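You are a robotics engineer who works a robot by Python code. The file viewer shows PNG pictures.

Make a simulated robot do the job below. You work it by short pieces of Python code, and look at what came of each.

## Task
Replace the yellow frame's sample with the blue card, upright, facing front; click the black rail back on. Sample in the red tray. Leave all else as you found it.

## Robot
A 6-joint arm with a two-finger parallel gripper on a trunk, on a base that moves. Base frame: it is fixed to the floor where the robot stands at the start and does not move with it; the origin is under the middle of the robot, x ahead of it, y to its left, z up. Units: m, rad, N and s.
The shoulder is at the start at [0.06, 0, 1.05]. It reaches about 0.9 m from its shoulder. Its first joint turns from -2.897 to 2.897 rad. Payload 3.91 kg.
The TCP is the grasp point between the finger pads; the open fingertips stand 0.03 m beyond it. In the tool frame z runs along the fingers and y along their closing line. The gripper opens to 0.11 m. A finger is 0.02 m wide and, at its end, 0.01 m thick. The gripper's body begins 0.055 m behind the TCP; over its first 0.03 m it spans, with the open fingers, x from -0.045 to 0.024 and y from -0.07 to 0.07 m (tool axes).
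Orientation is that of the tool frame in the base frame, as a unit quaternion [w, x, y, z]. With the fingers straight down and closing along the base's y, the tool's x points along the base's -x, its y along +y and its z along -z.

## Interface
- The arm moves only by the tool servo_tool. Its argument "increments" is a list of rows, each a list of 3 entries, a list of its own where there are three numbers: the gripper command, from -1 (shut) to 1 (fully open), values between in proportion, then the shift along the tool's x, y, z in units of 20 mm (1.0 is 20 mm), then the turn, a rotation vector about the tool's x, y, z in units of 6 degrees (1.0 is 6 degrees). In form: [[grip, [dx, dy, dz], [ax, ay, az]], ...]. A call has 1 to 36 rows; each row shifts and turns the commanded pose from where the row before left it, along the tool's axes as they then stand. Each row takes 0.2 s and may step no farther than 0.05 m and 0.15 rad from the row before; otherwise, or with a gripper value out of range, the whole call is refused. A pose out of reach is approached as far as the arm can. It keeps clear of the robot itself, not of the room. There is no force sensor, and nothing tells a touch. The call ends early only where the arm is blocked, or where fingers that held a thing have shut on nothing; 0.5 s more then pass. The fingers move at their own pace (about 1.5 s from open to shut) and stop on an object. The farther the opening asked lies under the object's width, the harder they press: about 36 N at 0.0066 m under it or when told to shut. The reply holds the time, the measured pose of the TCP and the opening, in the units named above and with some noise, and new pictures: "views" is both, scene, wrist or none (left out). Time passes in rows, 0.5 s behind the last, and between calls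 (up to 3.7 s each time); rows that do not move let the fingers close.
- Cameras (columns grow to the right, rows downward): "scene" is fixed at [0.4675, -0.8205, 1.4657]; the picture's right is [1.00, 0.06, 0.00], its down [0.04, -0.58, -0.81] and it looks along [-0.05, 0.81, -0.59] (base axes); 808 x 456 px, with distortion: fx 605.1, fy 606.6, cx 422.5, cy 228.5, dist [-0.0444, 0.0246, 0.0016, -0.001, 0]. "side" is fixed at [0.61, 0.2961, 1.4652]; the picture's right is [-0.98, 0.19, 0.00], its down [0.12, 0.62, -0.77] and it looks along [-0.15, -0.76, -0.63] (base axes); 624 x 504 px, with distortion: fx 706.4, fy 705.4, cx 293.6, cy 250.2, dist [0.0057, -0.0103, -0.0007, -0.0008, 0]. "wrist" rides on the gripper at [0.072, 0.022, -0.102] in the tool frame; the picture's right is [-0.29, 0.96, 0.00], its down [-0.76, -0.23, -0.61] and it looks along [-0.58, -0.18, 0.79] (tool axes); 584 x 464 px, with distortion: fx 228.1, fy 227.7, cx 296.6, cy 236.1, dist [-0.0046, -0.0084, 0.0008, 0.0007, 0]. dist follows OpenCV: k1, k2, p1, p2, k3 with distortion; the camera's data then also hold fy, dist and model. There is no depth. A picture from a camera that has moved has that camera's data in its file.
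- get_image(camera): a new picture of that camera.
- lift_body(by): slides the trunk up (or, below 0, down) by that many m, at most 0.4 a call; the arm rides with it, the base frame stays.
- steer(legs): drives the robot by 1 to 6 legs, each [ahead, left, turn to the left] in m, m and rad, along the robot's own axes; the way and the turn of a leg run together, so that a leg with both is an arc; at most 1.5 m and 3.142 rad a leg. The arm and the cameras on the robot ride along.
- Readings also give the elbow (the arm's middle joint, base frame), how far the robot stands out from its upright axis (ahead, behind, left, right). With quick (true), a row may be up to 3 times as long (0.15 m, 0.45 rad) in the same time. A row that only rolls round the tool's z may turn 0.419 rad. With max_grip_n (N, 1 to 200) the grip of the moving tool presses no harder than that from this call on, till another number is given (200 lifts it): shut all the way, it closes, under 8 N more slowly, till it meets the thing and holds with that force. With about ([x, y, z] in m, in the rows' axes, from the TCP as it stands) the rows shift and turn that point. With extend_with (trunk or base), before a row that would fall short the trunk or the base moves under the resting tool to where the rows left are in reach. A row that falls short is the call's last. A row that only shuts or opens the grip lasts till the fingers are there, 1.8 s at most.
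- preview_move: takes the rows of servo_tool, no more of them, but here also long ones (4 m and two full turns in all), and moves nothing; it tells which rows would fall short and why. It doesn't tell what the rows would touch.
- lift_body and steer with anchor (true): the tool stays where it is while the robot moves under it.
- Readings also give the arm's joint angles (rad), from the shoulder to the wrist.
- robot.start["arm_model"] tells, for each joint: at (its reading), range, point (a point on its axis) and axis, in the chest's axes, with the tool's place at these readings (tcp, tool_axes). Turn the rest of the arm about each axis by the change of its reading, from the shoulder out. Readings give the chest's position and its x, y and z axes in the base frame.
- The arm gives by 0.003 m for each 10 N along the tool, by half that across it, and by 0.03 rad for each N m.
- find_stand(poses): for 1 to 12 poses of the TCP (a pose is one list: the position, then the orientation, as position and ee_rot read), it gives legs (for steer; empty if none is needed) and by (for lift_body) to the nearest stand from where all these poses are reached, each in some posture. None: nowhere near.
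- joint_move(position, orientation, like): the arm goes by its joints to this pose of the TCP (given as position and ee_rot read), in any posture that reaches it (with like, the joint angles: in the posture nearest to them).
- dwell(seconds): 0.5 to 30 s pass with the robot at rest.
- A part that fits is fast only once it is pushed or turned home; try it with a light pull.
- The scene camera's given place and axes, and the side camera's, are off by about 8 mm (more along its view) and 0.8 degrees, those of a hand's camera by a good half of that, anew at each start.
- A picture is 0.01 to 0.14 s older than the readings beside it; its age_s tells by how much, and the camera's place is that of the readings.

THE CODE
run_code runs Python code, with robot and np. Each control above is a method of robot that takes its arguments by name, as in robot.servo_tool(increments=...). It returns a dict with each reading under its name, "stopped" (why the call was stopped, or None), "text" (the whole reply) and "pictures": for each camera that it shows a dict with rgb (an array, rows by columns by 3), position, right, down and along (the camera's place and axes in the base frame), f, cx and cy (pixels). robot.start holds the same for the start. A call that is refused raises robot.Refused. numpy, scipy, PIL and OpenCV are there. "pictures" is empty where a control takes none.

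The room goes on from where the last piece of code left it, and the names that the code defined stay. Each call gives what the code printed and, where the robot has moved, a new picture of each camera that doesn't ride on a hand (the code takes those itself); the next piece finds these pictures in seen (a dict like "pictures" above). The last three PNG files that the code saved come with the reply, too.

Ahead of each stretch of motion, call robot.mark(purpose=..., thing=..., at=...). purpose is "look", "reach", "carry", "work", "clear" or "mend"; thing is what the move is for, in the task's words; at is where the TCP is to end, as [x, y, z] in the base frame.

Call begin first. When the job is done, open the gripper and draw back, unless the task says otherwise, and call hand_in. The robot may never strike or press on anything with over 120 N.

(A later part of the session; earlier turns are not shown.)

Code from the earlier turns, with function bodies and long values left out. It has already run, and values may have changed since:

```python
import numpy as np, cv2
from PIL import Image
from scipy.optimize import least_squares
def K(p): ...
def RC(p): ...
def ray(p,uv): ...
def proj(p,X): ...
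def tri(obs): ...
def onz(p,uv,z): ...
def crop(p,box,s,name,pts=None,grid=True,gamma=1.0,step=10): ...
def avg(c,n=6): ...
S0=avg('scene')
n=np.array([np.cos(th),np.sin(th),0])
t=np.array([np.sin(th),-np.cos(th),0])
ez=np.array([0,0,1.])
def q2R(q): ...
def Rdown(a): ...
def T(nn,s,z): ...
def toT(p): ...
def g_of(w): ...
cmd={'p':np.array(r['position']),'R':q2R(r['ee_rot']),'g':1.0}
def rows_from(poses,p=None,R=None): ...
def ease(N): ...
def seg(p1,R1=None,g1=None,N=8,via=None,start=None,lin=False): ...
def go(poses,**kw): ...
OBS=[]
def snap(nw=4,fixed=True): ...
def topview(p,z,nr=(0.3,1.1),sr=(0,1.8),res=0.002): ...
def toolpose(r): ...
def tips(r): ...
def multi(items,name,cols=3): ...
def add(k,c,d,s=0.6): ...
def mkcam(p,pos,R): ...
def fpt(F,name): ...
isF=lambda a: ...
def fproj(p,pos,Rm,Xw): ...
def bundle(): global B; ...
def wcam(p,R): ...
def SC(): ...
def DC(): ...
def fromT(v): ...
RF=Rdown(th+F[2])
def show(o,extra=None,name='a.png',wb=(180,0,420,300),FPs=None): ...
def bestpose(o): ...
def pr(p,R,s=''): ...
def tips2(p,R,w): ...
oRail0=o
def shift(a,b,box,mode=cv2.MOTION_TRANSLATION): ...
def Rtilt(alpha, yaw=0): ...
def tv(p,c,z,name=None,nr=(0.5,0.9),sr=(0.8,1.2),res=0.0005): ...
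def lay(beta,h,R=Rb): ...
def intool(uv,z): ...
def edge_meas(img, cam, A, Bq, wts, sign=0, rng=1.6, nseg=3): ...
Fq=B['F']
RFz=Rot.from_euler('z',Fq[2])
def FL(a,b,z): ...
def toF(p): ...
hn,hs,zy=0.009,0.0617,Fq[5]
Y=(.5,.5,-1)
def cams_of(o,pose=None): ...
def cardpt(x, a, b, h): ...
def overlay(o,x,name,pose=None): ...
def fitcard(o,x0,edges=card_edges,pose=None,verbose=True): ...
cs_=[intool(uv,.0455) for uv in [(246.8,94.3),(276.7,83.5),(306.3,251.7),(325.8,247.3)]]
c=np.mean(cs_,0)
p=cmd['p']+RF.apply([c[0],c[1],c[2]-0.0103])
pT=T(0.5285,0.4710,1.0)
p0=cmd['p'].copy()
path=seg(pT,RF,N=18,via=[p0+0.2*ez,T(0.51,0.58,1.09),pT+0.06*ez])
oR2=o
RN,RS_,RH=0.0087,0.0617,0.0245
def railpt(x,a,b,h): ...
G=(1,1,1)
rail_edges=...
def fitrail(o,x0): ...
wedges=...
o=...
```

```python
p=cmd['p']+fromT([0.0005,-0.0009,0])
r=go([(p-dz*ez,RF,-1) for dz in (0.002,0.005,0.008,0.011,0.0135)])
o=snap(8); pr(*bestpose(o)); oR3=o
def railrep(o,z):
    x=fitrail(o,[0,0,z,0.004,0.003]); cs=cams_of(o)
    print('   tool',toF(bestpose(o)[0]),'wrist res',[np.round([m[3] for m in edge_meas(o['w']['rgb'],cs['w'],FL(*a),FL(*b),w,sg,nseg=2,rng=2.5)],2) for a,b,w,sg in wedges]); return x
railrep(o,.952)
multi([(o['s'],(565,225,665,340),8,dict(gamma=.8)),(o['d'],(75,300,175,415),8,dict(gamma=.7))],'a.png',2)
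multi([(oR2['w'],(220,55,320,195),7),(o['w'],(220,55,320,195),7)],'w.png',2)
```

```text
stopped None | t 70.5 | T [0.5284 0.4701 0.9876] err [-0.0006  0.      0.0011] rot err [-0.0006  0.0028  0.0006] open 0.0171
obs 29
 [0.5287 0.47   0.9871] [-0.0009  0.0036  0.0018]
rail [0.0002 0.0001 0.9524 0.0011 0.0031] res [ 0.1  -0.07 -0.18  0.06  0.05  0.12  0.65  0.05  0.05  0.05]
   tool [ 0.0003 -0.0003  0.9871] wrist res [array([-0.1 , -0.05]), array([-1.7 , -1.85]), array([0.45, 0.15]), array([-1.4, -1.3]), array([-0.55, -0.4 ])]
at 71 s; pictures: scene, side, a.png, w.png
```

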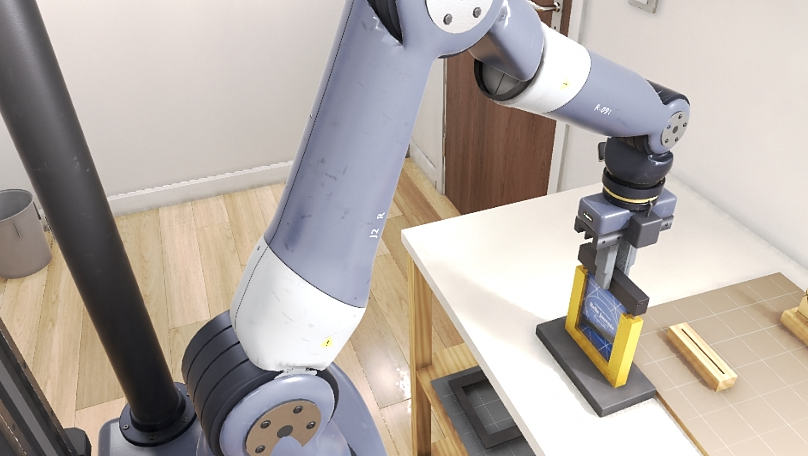

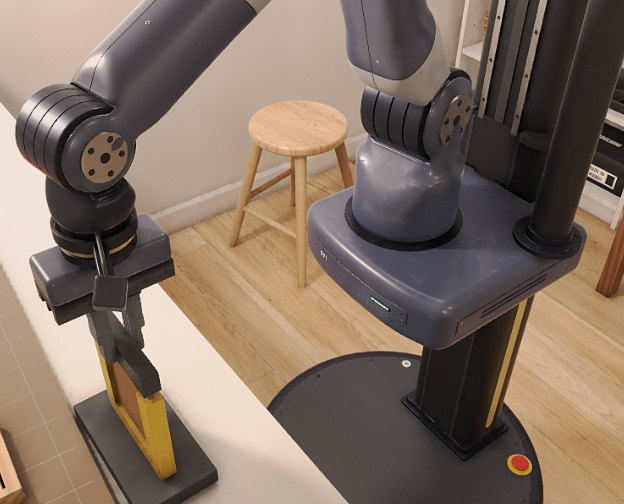

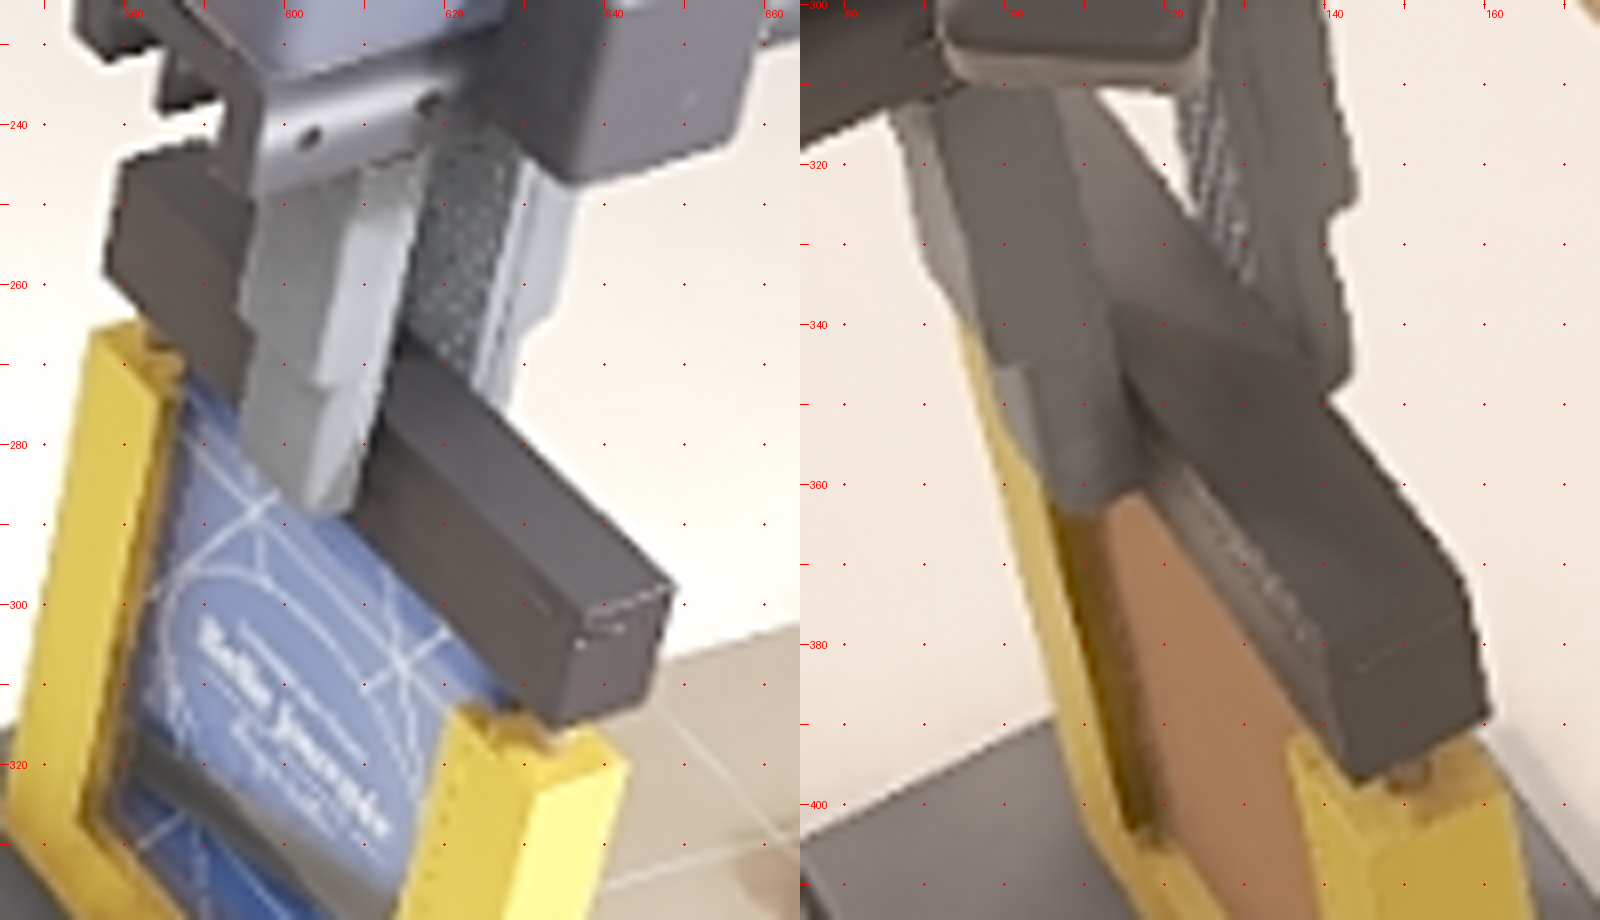

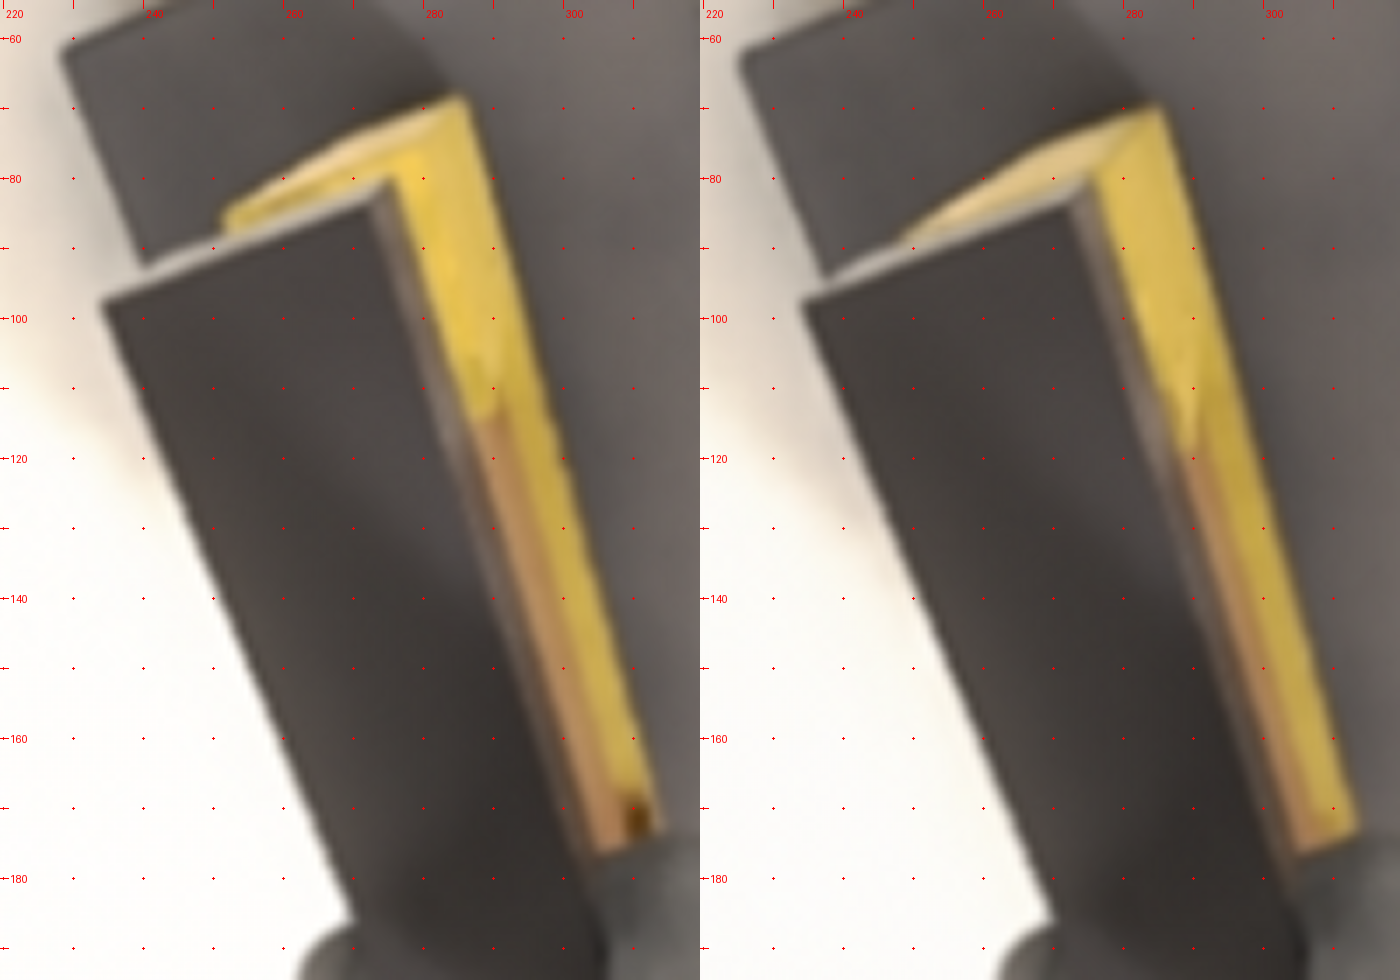

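```python
p=cmd['p']+fromT([-0.0002,-0.0003,0]); pSeat=p-0.0121*ez
robot.mark(purpose='work',thing='black rail',at=pSeat.tolist())
r=go([(p-dz*ez,RF,-1) for dz in (0.002,0.005,0.008,0.011,0.0135,0.016,0.018,0.018)])
o=snap(8); pr(*bestpose(o)); oR4=o
railrep(o,.941)
multi([(oRail0['s'],(565,235,665,340),7,dict(gamma=.8)),(oRail0['d'],(85,315,185,420),7,dict(gamma=.7)),(o['s'],(565,235,665,340),7,dict(gamma=.8)),(o['d'],(85,315,185,420),7,dict(gamma=.7))],'a.png',2)
multi([(oRail0['w'],(220,55,320,195),7),(o['w'],(220,55,320,195),7)],'w.png',2)
```

```text
stopped None | t 72.2 | T [0.5293 0.4699 0.9745] err [0.0005 0.0001 0.006 ] rot err [0.0004 0.0045 0.0006] open 0.0171
obs 30
 [0.5292 0.4705 0.9745] [0.0005 0.004  0.0026]
rail [0.0002 0.0001 0.9402 0.006  0.0026] res [-0.03 -0.13  0.08  0.1   0.07  0.06  0.03  0.05 -0.04 -0.01]
   tool [0.0008 0.0003 0.9745] wrist res [array([0.2, 0.2]), array([-0.85, -1.  ]), array([0.75, 0.45]), array([-0.7 , -0.65]), array([-0.3, -0.3])]
at 72 s; pictures: scene, side, a.png, w.png
```

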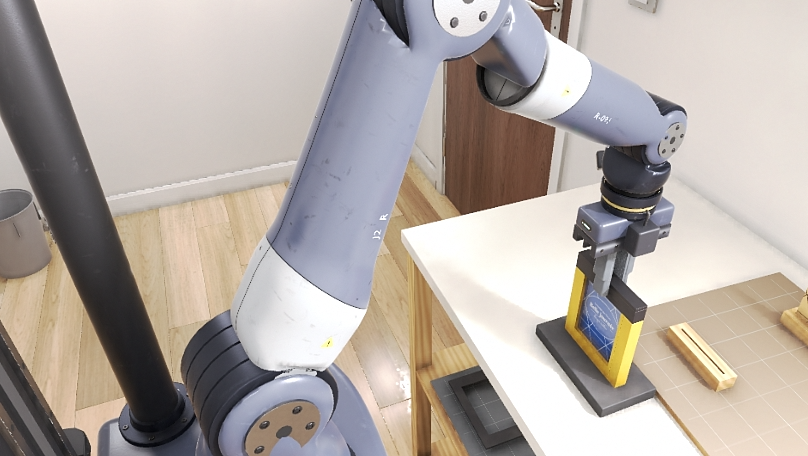

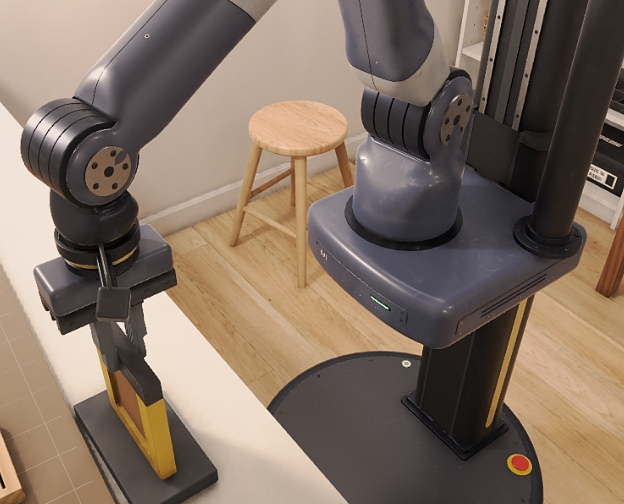

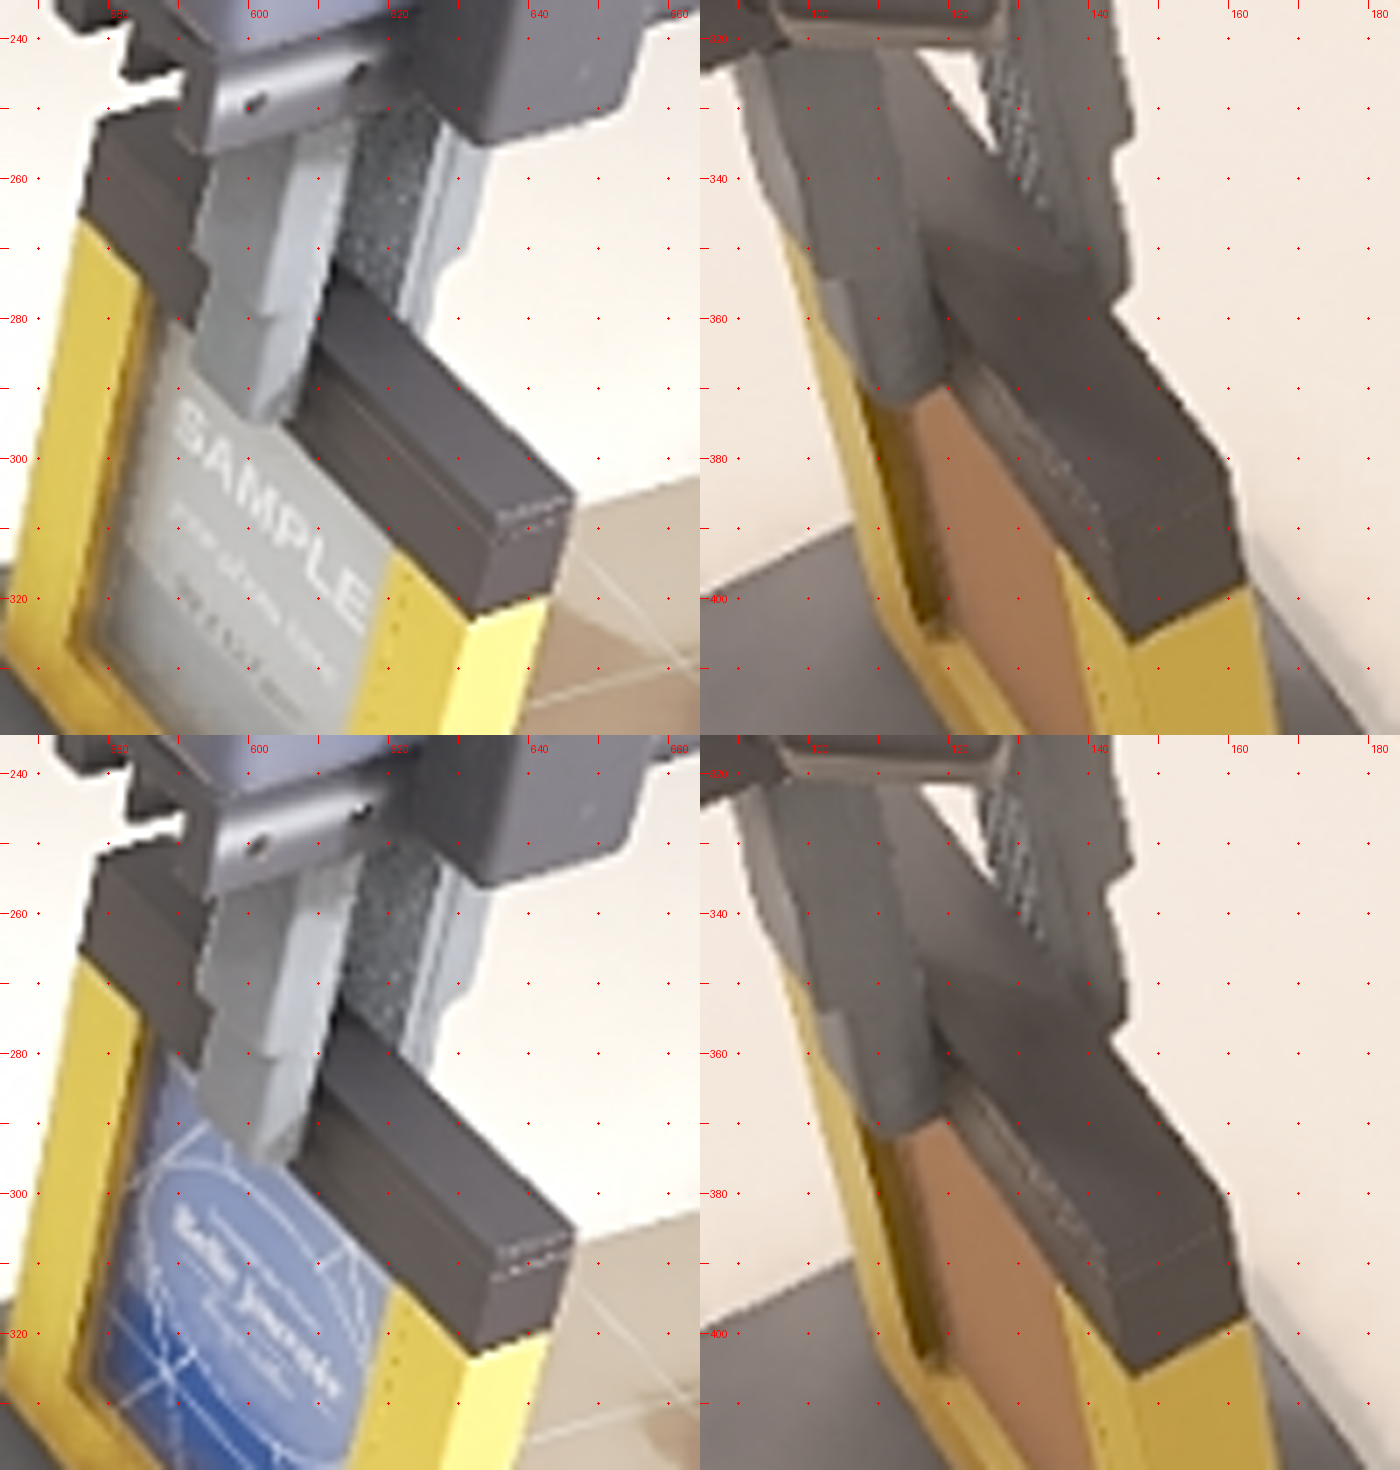

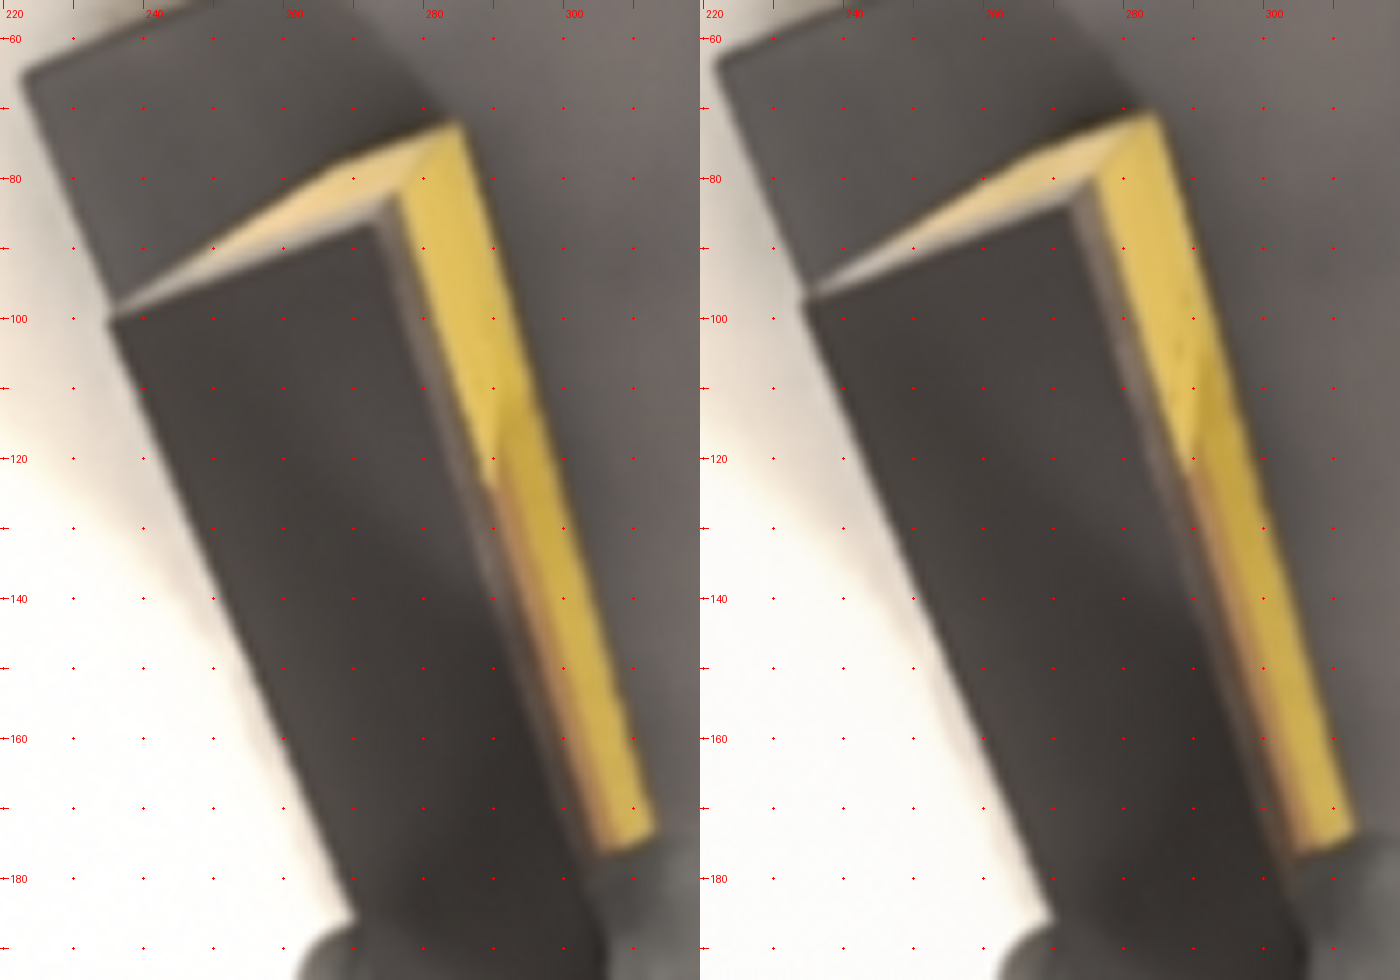

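```python
def shift2(a,b,box,init=(0,0)):
    x0,y0,x1,y1=box
    g=lambda p:cv2.GaussianBlur(cv2.cvtColor(p['rgb'],cv2.COLOR_RGB2GRAY).astype(np.float32),(0,0),.8)
    Wm=np.array([[1,0,x0+init[0]],[0,1,y0+init[1]]],np.float32)
    cc,Wm=cv2.findTransformECC(g(a)[y0:y1,x0:x1],g(b),Wm,cv2.MOTION_TRANSLATION,(3,100,1e-6),None,1)
    return Wm[:,2]-[x0,y0]
def dzs(a,b,init=0):
    out=[]
    for c,cam,box,z in [('s',SC(),(650,115,690,165),1.18),('d',DC(),(30,125,130,200),1.18),('s',SC(),(575,205,672,255),1.045),('d',DC(),(30,265,178,335),1.045)]:
        v=(proj(cam,FL(0,0,z+.001))-proj(cam,FL(0,0,z)))[0]; out.append(shift2(a[c],b[c],box,v*init)@v/(v@v))
    return np.round(out,2)
print('mm: wrist(s,d), hand(s,d)',dzs(oR4,oR3,14))
robot.mark(purpose='work',thing='black rail',at=pSeat.tolist())
r=go([(cmd['p']+0.001*ez,RF,-1)])
o=snap(8); oR5=o; print(dzs(oR4,o)); railrep(o,.9403)
```

```text
mm: wrist(s,d), hand(s,d) [12.9  12.6  13.09 11.94]
stopped None | t 72.5 | T [0.5293 0.4699 0.9745] err [0.0005 0.0001 0.005 ] rot err [0.0004 0.0045 0.0006] open 0.0171
obs 31
[ 0.01  0.01  0.02 -0.02]
rail [0.0002 0.0001 0.9402 0.0066 0.0023] res [-0.05 -0.15  0.08  0.1   0.08  0.05  0.03  0.09 -0.1  -0.05]
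   tool [0.0008 0.0003 0.9746] wrist res [array([0.2 , 0.15]), array([-0.85, -1.  ]), array([0.7 , 0.45]), array([-0.7 , -0.65]), array([-0.25, -0.25])]
at 73 s; pictures: scene, side
```

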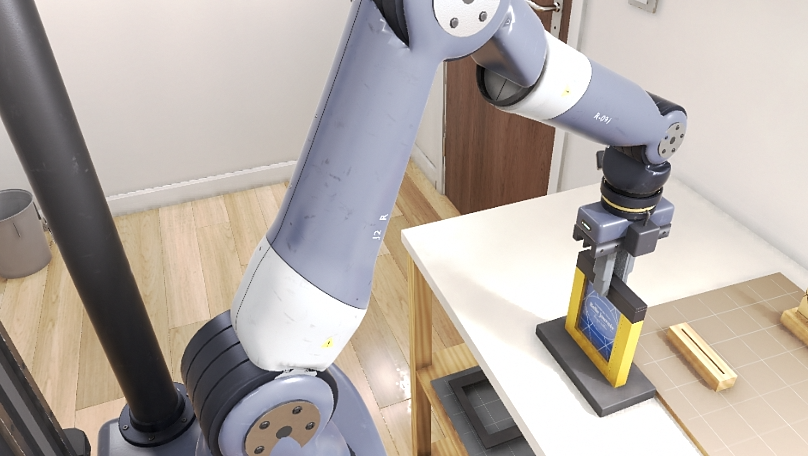

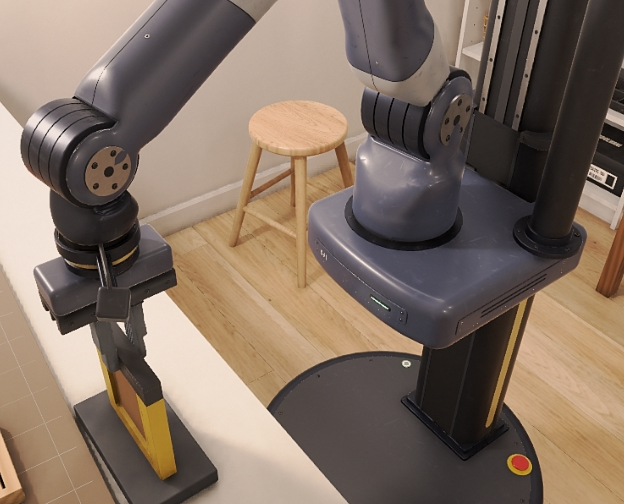

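```python
robot.mark(purpose='work',thing='black rail',at=(cmd['p']+0.0058*ez).tolist())
r=go(seg(cmd['p']+0.0058*ez,N=4)+[(cmd['p']+0.0058*ez,RF,-1)])
o=snap(10); oR6=o; print(dzs(oR4,o)); railrep(o,.9403)
multi([(oR4['d'],(130,365,175,415),14,dict(gamma=.7)),(o['d'],(130,365,175,415),14,dict(gamma=.7)),(oR4['s'],(610,285,655,335),14),(o['s'],(610,285,655,335),14)],'a.png',2)
```

```text
stopped None | t 73.6 | T [0.5293 0.4699 0.9745] err [ 0.0005  0.0001 -0.0008] rot err [0.0004 0.0045 0.0006] open 0.0171
obs 32
[ 0.12 -0.02  0.11 -0.07]
rail [0.0002 0.     0.9403 0.0054 0.0016] res [-0.04 -0.15  0.1   0.12  0.07  0.06  0.03  0.05 -0.04 -0.02]
   tool [0.0009 0.0003 0.9745] wrist res [array([0.35, 0.25]), array([-0.9 , -1.05]), array([0.85, 0.55]), array([-0.75, -0.65]), array([-0.3 , -0.35])]
at 74 s; pictures: scene, side, a.png
```

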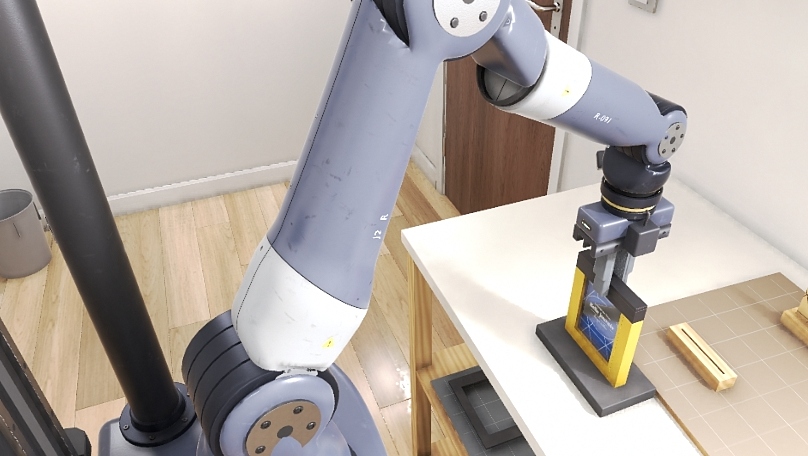

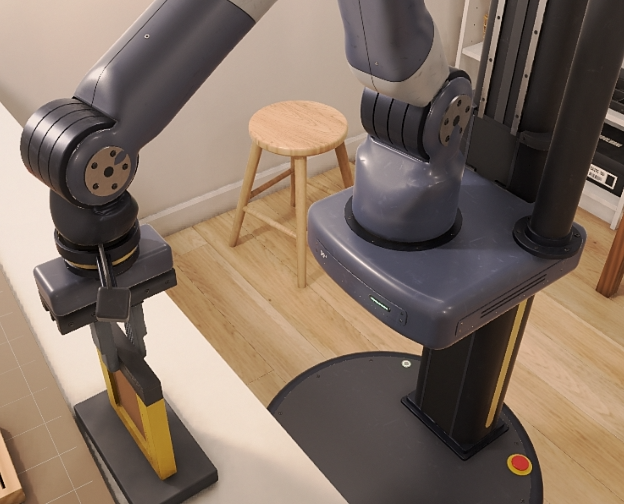

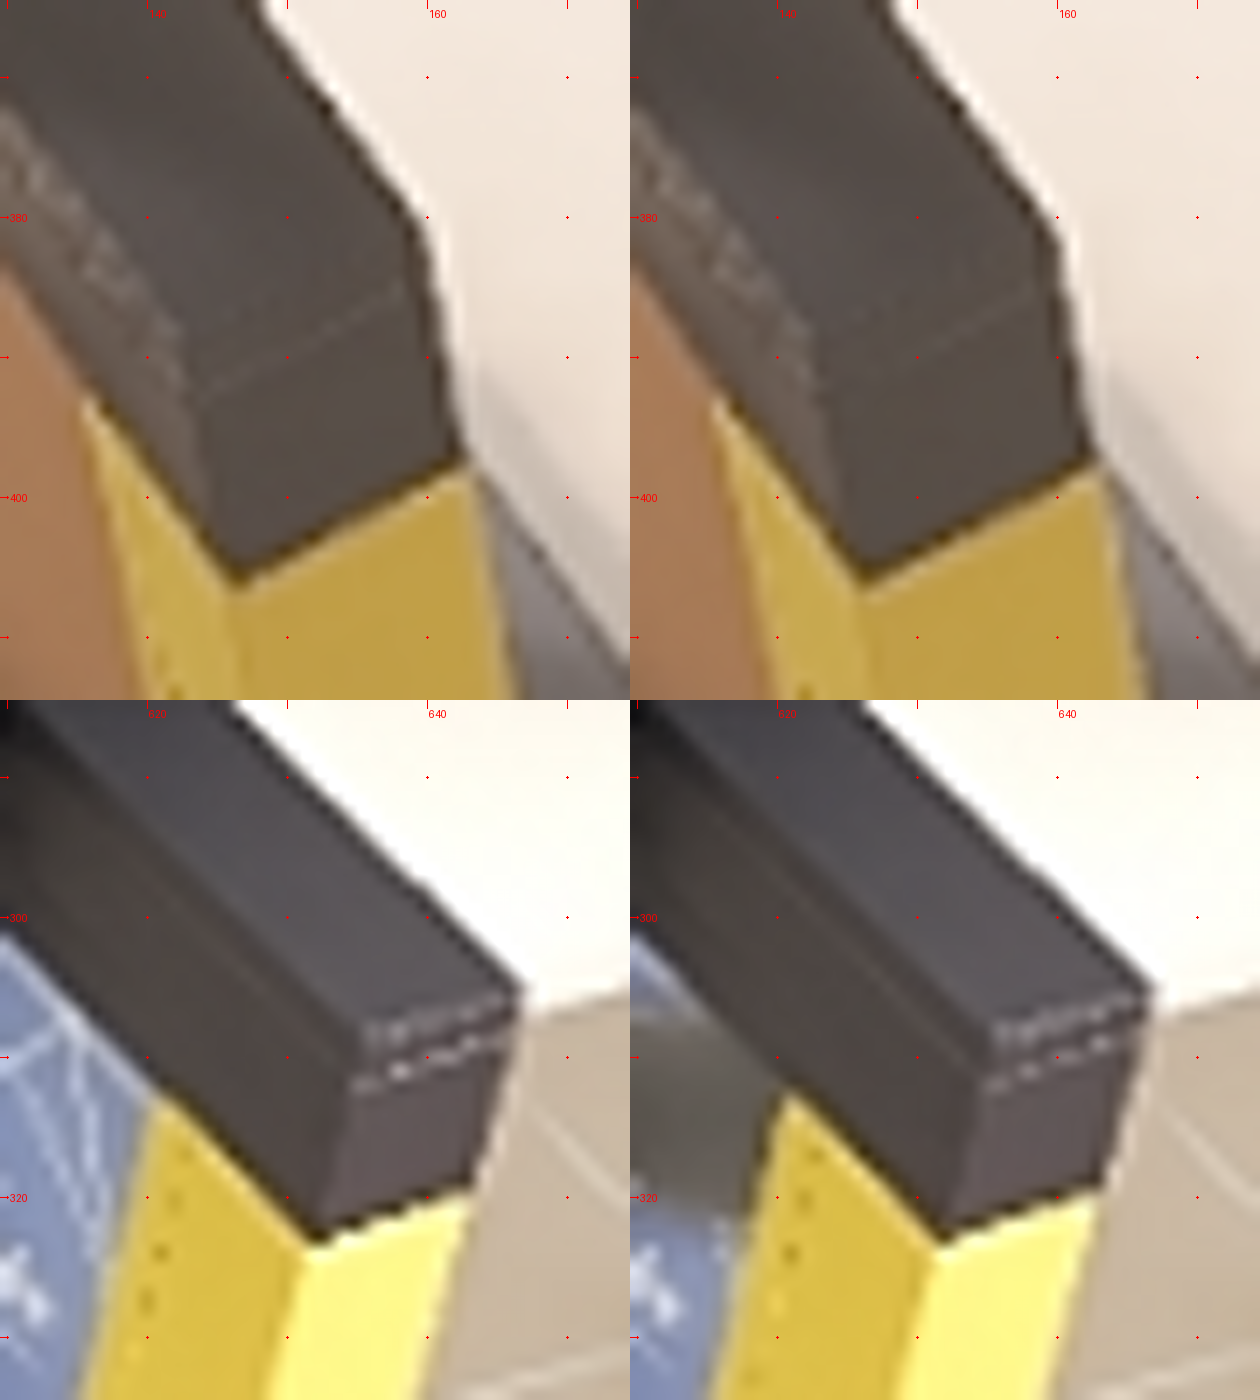

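```python
robot.mark(purpose='clear',thing='black rail',at=cmd['p'].tolist())
r=go([(cmd['p'],RF,g_of(0.04))])
o=snap(10); oR7=o; print(dzs(oR6,o)); railrep(o,.9403)
multi([(oR4['s'],(560,240,655,390),6),(oR6['s'],(560,240,655,390),6),(o['s'],(560,240,655,390),6)],'a.png',3)
```

```text
stopped None | t 74.4 | T [0.5278 0.4699 0.974 ] err [-0.001   0.0001 -0.0013] rot err [0.0004 0.0045 0.0006] open 0.0402
obs 33
[ 1.34  0.23  1.55 -0.51]
rail [0.0002 0.     0.9402 0.0062 0.0036] res [-0.06 -0.16  0.07  0.1   0.06  0.01  0.04  0.08 -0.13 -0.08]
   tool [ 0.0003 -0.0003  0.9749] wrist res [array([-0.25, -0.25]), array([-0.55, -0.75]), array([ 0.15, -0.1 ]), array([-0.5 , -0.45]), array([-1.6 , -2.45])]
at 74 s; pictures: scene, side, a.png
```

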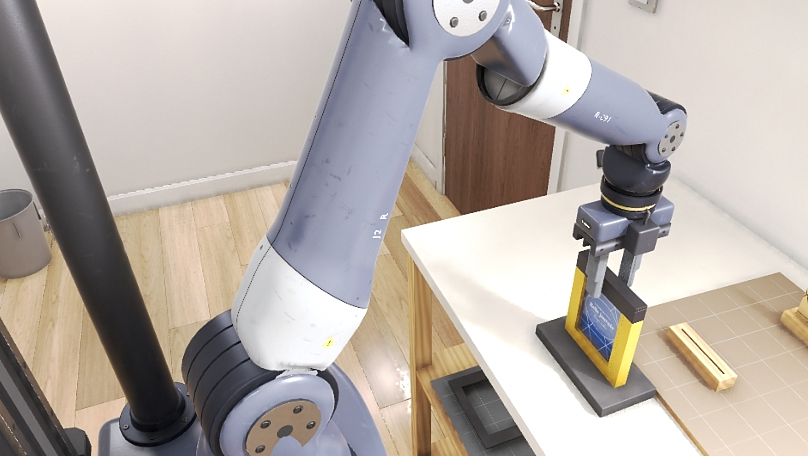

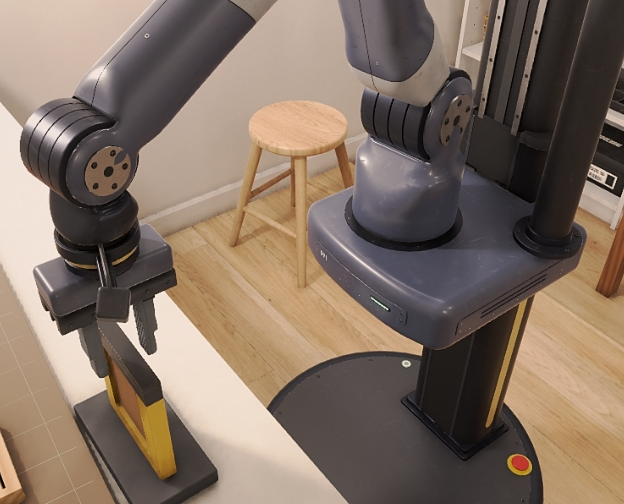

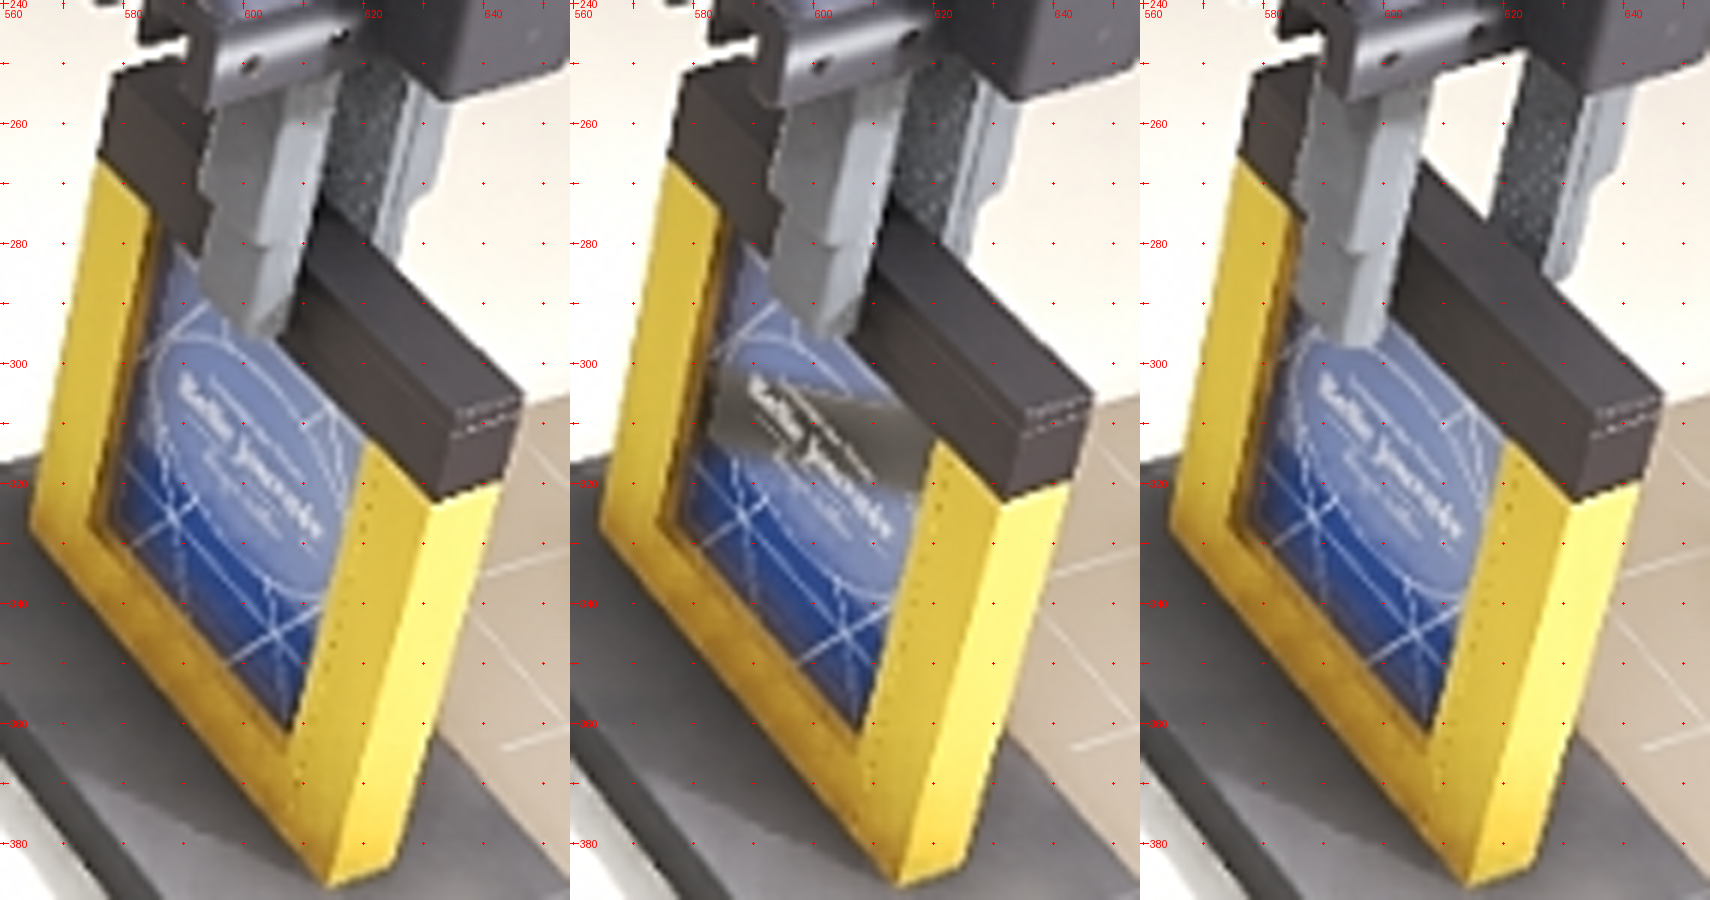

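```python
def d3(a,b,items):
    A=[];y=[]
    for c,cam,box,z in items:
        P0=FL(0,0,z);J=np.array([(proj(cam,P0+.001*e)-proj(cam,P0))[0] for e in(n,t,ez)]).T
        A.append(J);y.append(shift2(a[c],b[c],box))
    A=np.vstack(A);y=np.concatenate(y);x=np.linalg.lstsq(A,y,rcond=None)[0];return x,A@x-y
print('wrist',d3(oR6,oR7,[('s',SC(),(650,115,690,165),1.18),('d',DC(),(30,125,130,200),1.18)]))
print('hand',d3(oR6,oR7,[('s',SC(),(600,195,660,240),1.05),('d',DC(),(30,240,178,290),1.05)]))
print('rail in wrist picture',shift2(oR6['w'],oR7['w'],(228,75,282,125)),'stand',shift2(oR6['w'],oR7['w'],(400,90,470,220)),'table edge/base',shift2(oR6['w'],oR7['w'],(60,60,210,230)))
print('hand press->pull',d3(oR4,oR6,[('s',SC(),(600,195,660,240),1.05),('d',DC(),(30,240,178,290),1.05)]))
```

```text
wrist (array([ 0.4139, -1.0644,  0.8813]), array([-0.0178,  0.0051, -0.0125, -0.0039]))
hand (array([ 0.3988, -1.0113,  0.8875]), array([ 0.0423, -0.0069,  0.0309,  0.0062]))
rail in wrist picture [0.438  1.5693] stand [-0.5616  0.507 ] table edge/base [ 0.2427 -0.0675]
hand press->pull (array([ 0.1207, -0.0638,  0.025 ]), array([-0.0276,  0.0045, -0.0201, -0.0041]))
at 74 s; pictures: none, as the robot has not moved
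```

```python
pe=T(0.42,0.50,1.13); p0=cmd['p'].copy()
robot.mark(purpose='clear',thing='yellow frame',at=pe.tolist())
r=go(seg(pe,RF,1.0,N=10,via=[p0+0.08*ez,p0+0.14*ez]))
o=snap(8); fitrail(o,[0,0,.9403,0,0])
print('frame',shift(S0,o['s'],(560,360,660,425)),'tan stand',shift(S0,o['s'],(775,295,806,345)),'stand',shift(S0,o['s'],(700,376,742,396)))
crop(o['s'],(525,235,808,425),5,'a.png',grid=False)
crop(o['w'],(0,0,584,464),2,'w.png',grid=False)
# front view of the frame
bb,zz=np.meshgrid(np.arange(-.075,.075,.0002),np.arange(.975,.81,-.0002))
Xw=T(Fq[0],Fq[1],0)+RFz.apply(-.001*n+bb.reshape(-1,1)*t)+zz.reshape(-1,1)*ez
uv=proj(SC(),Xw).reshape(*bb.shape,2).astype(np.float32)
Image.fromarray(np.hstack([cv2.remap(q['rgb'],uv[...,0],uv[...,1],cv2.INTER_CUBIC) for q in (S0,o['s'])])).save('b.png')
```

```text
stopped None | t 77.5 | T [0.4182 0.5009 1.128 ] err [-0.0018  0.0009 -0.002 ] rot err [-0.003   0.0066  0.0017] open 0.1101
obs 34
rail [ 0.0002 -0.      0.9402  0.0067  0.0042] res [-0.06 -0.16  0.09  0.1   0.07  0.02  0.02  0.09 -0.12 -0.07]
frame (array([0.0521, 0.0856]), 0.999) tan stand (array([0.0272, 0.0005]), 0.999) stand (array([ 0.0463, -0.0518]), 0.997)
at 78 s; pictures: scene, side, a.png, w.png, b.png
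```

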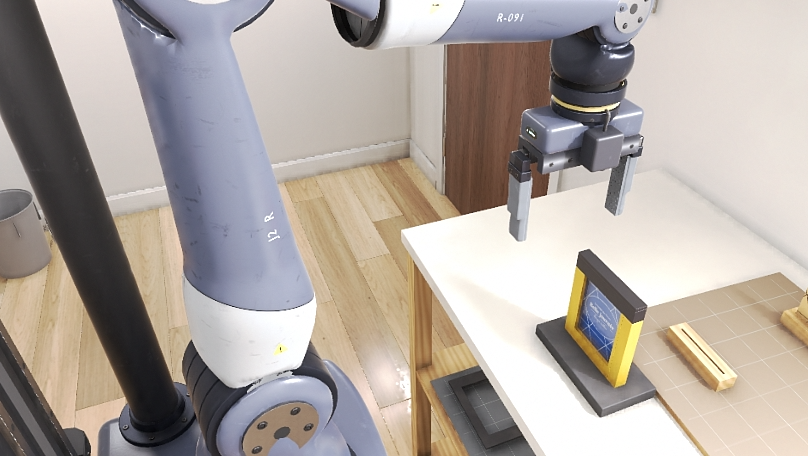

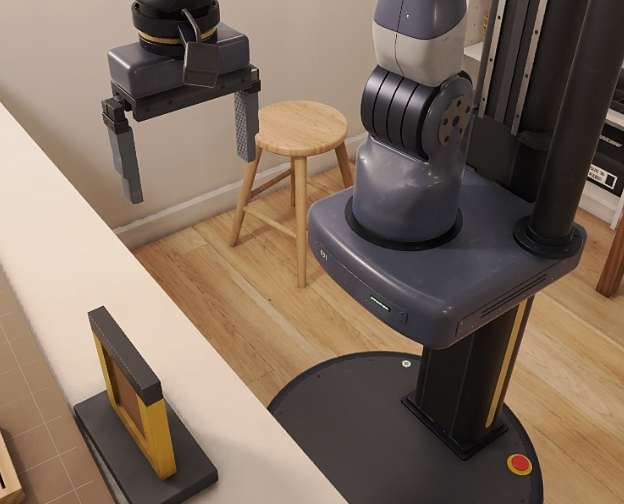

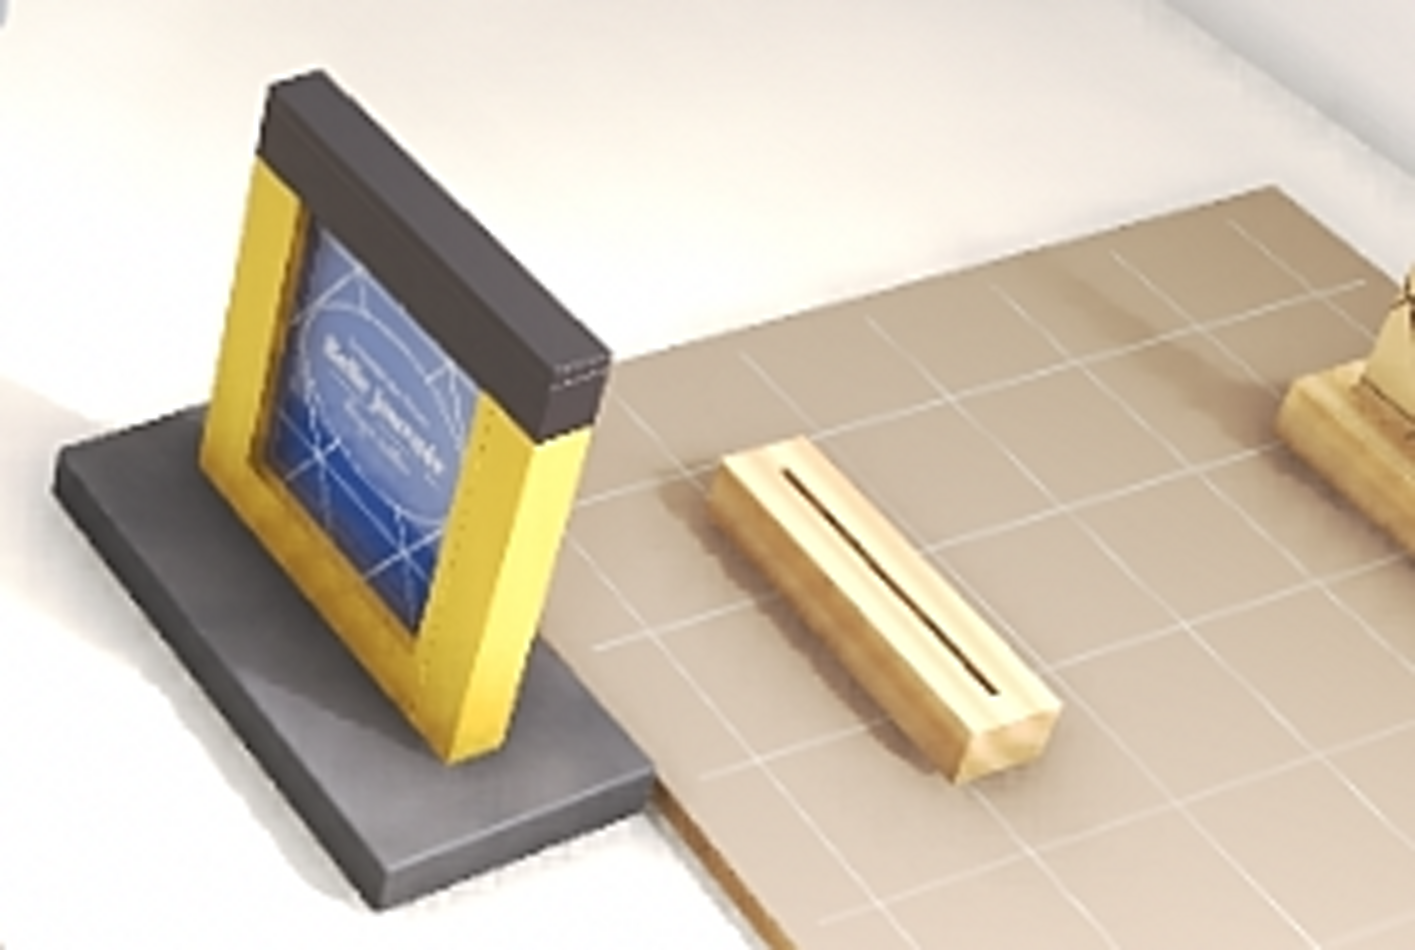

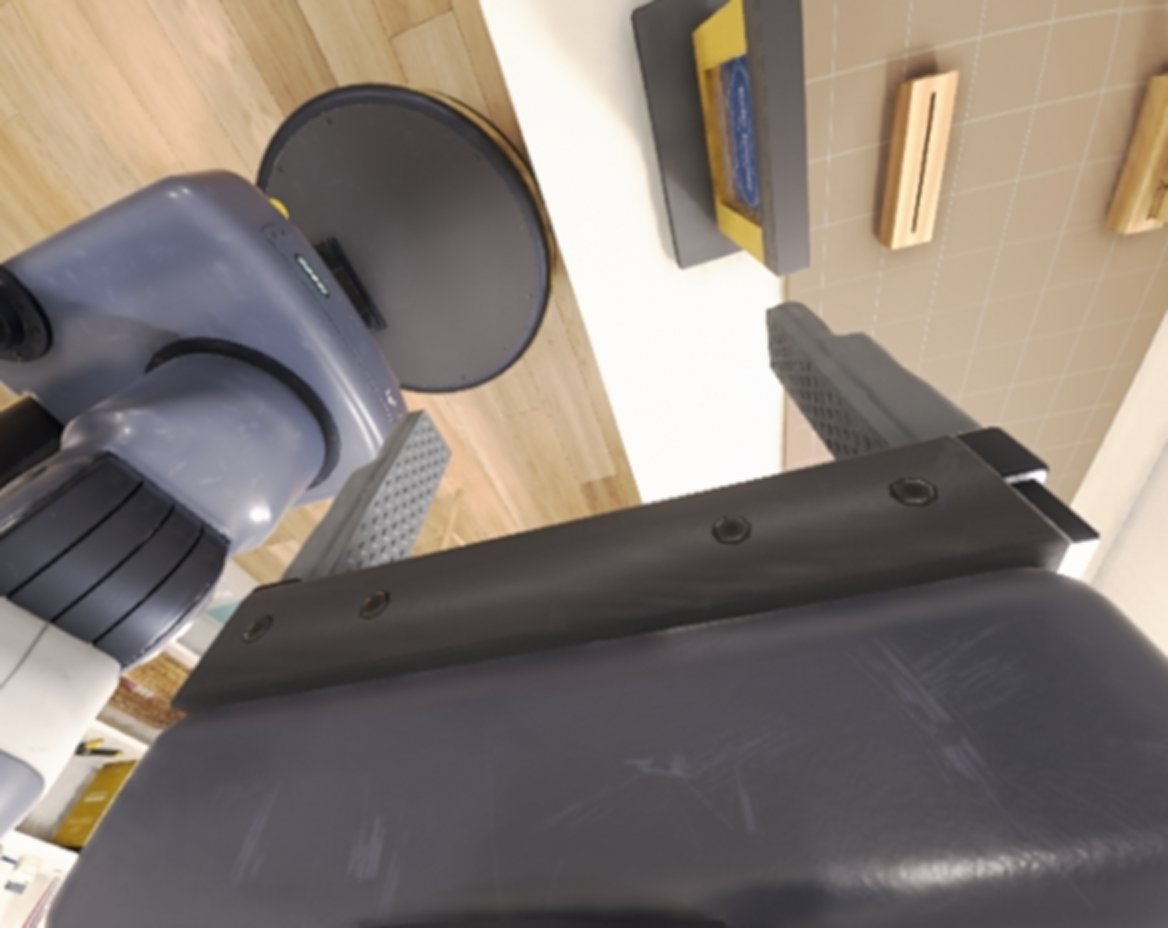

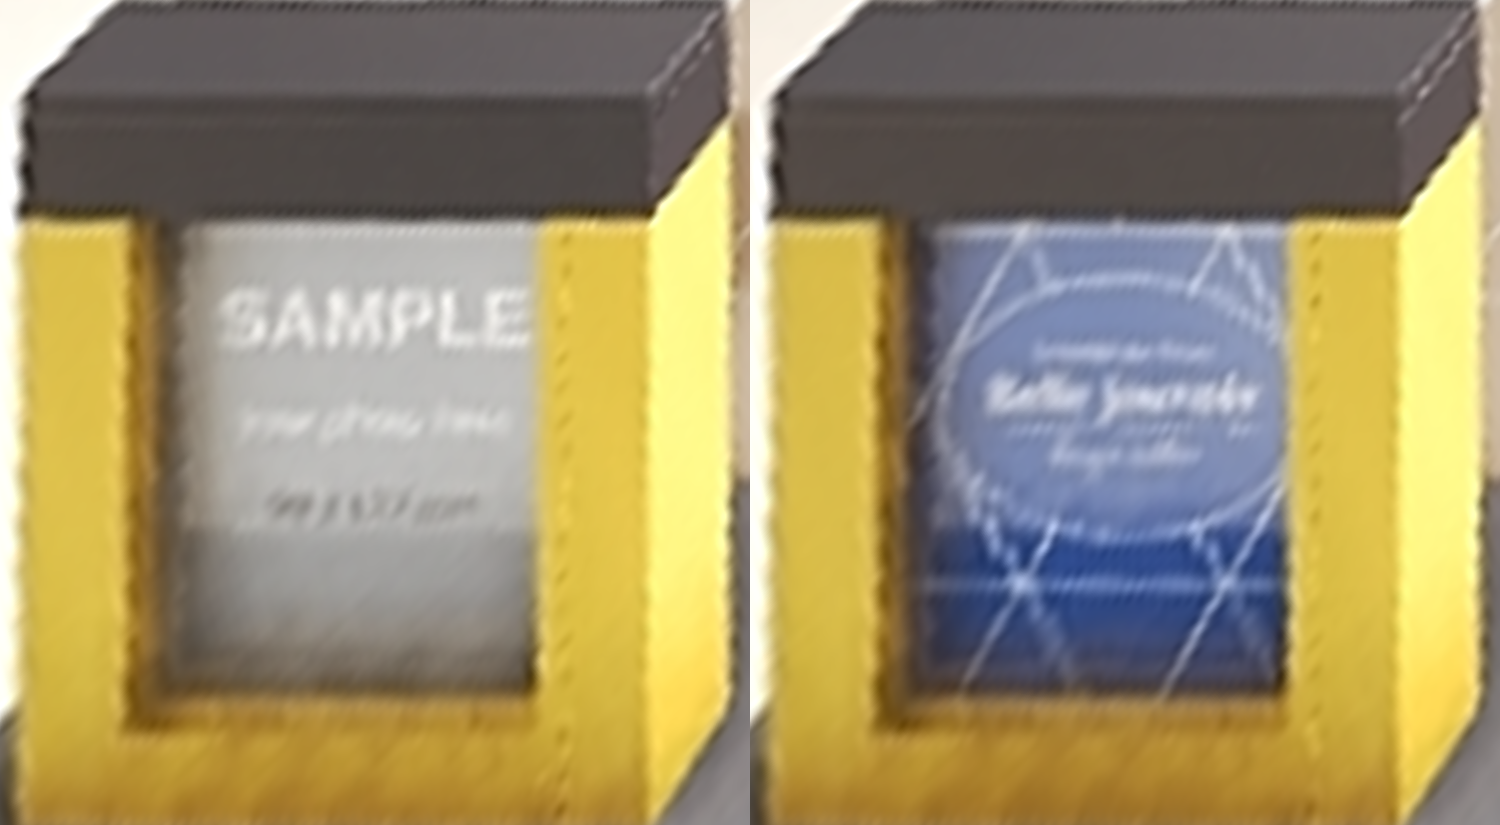

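Request:
hand_in()

```text
Handed in.
```

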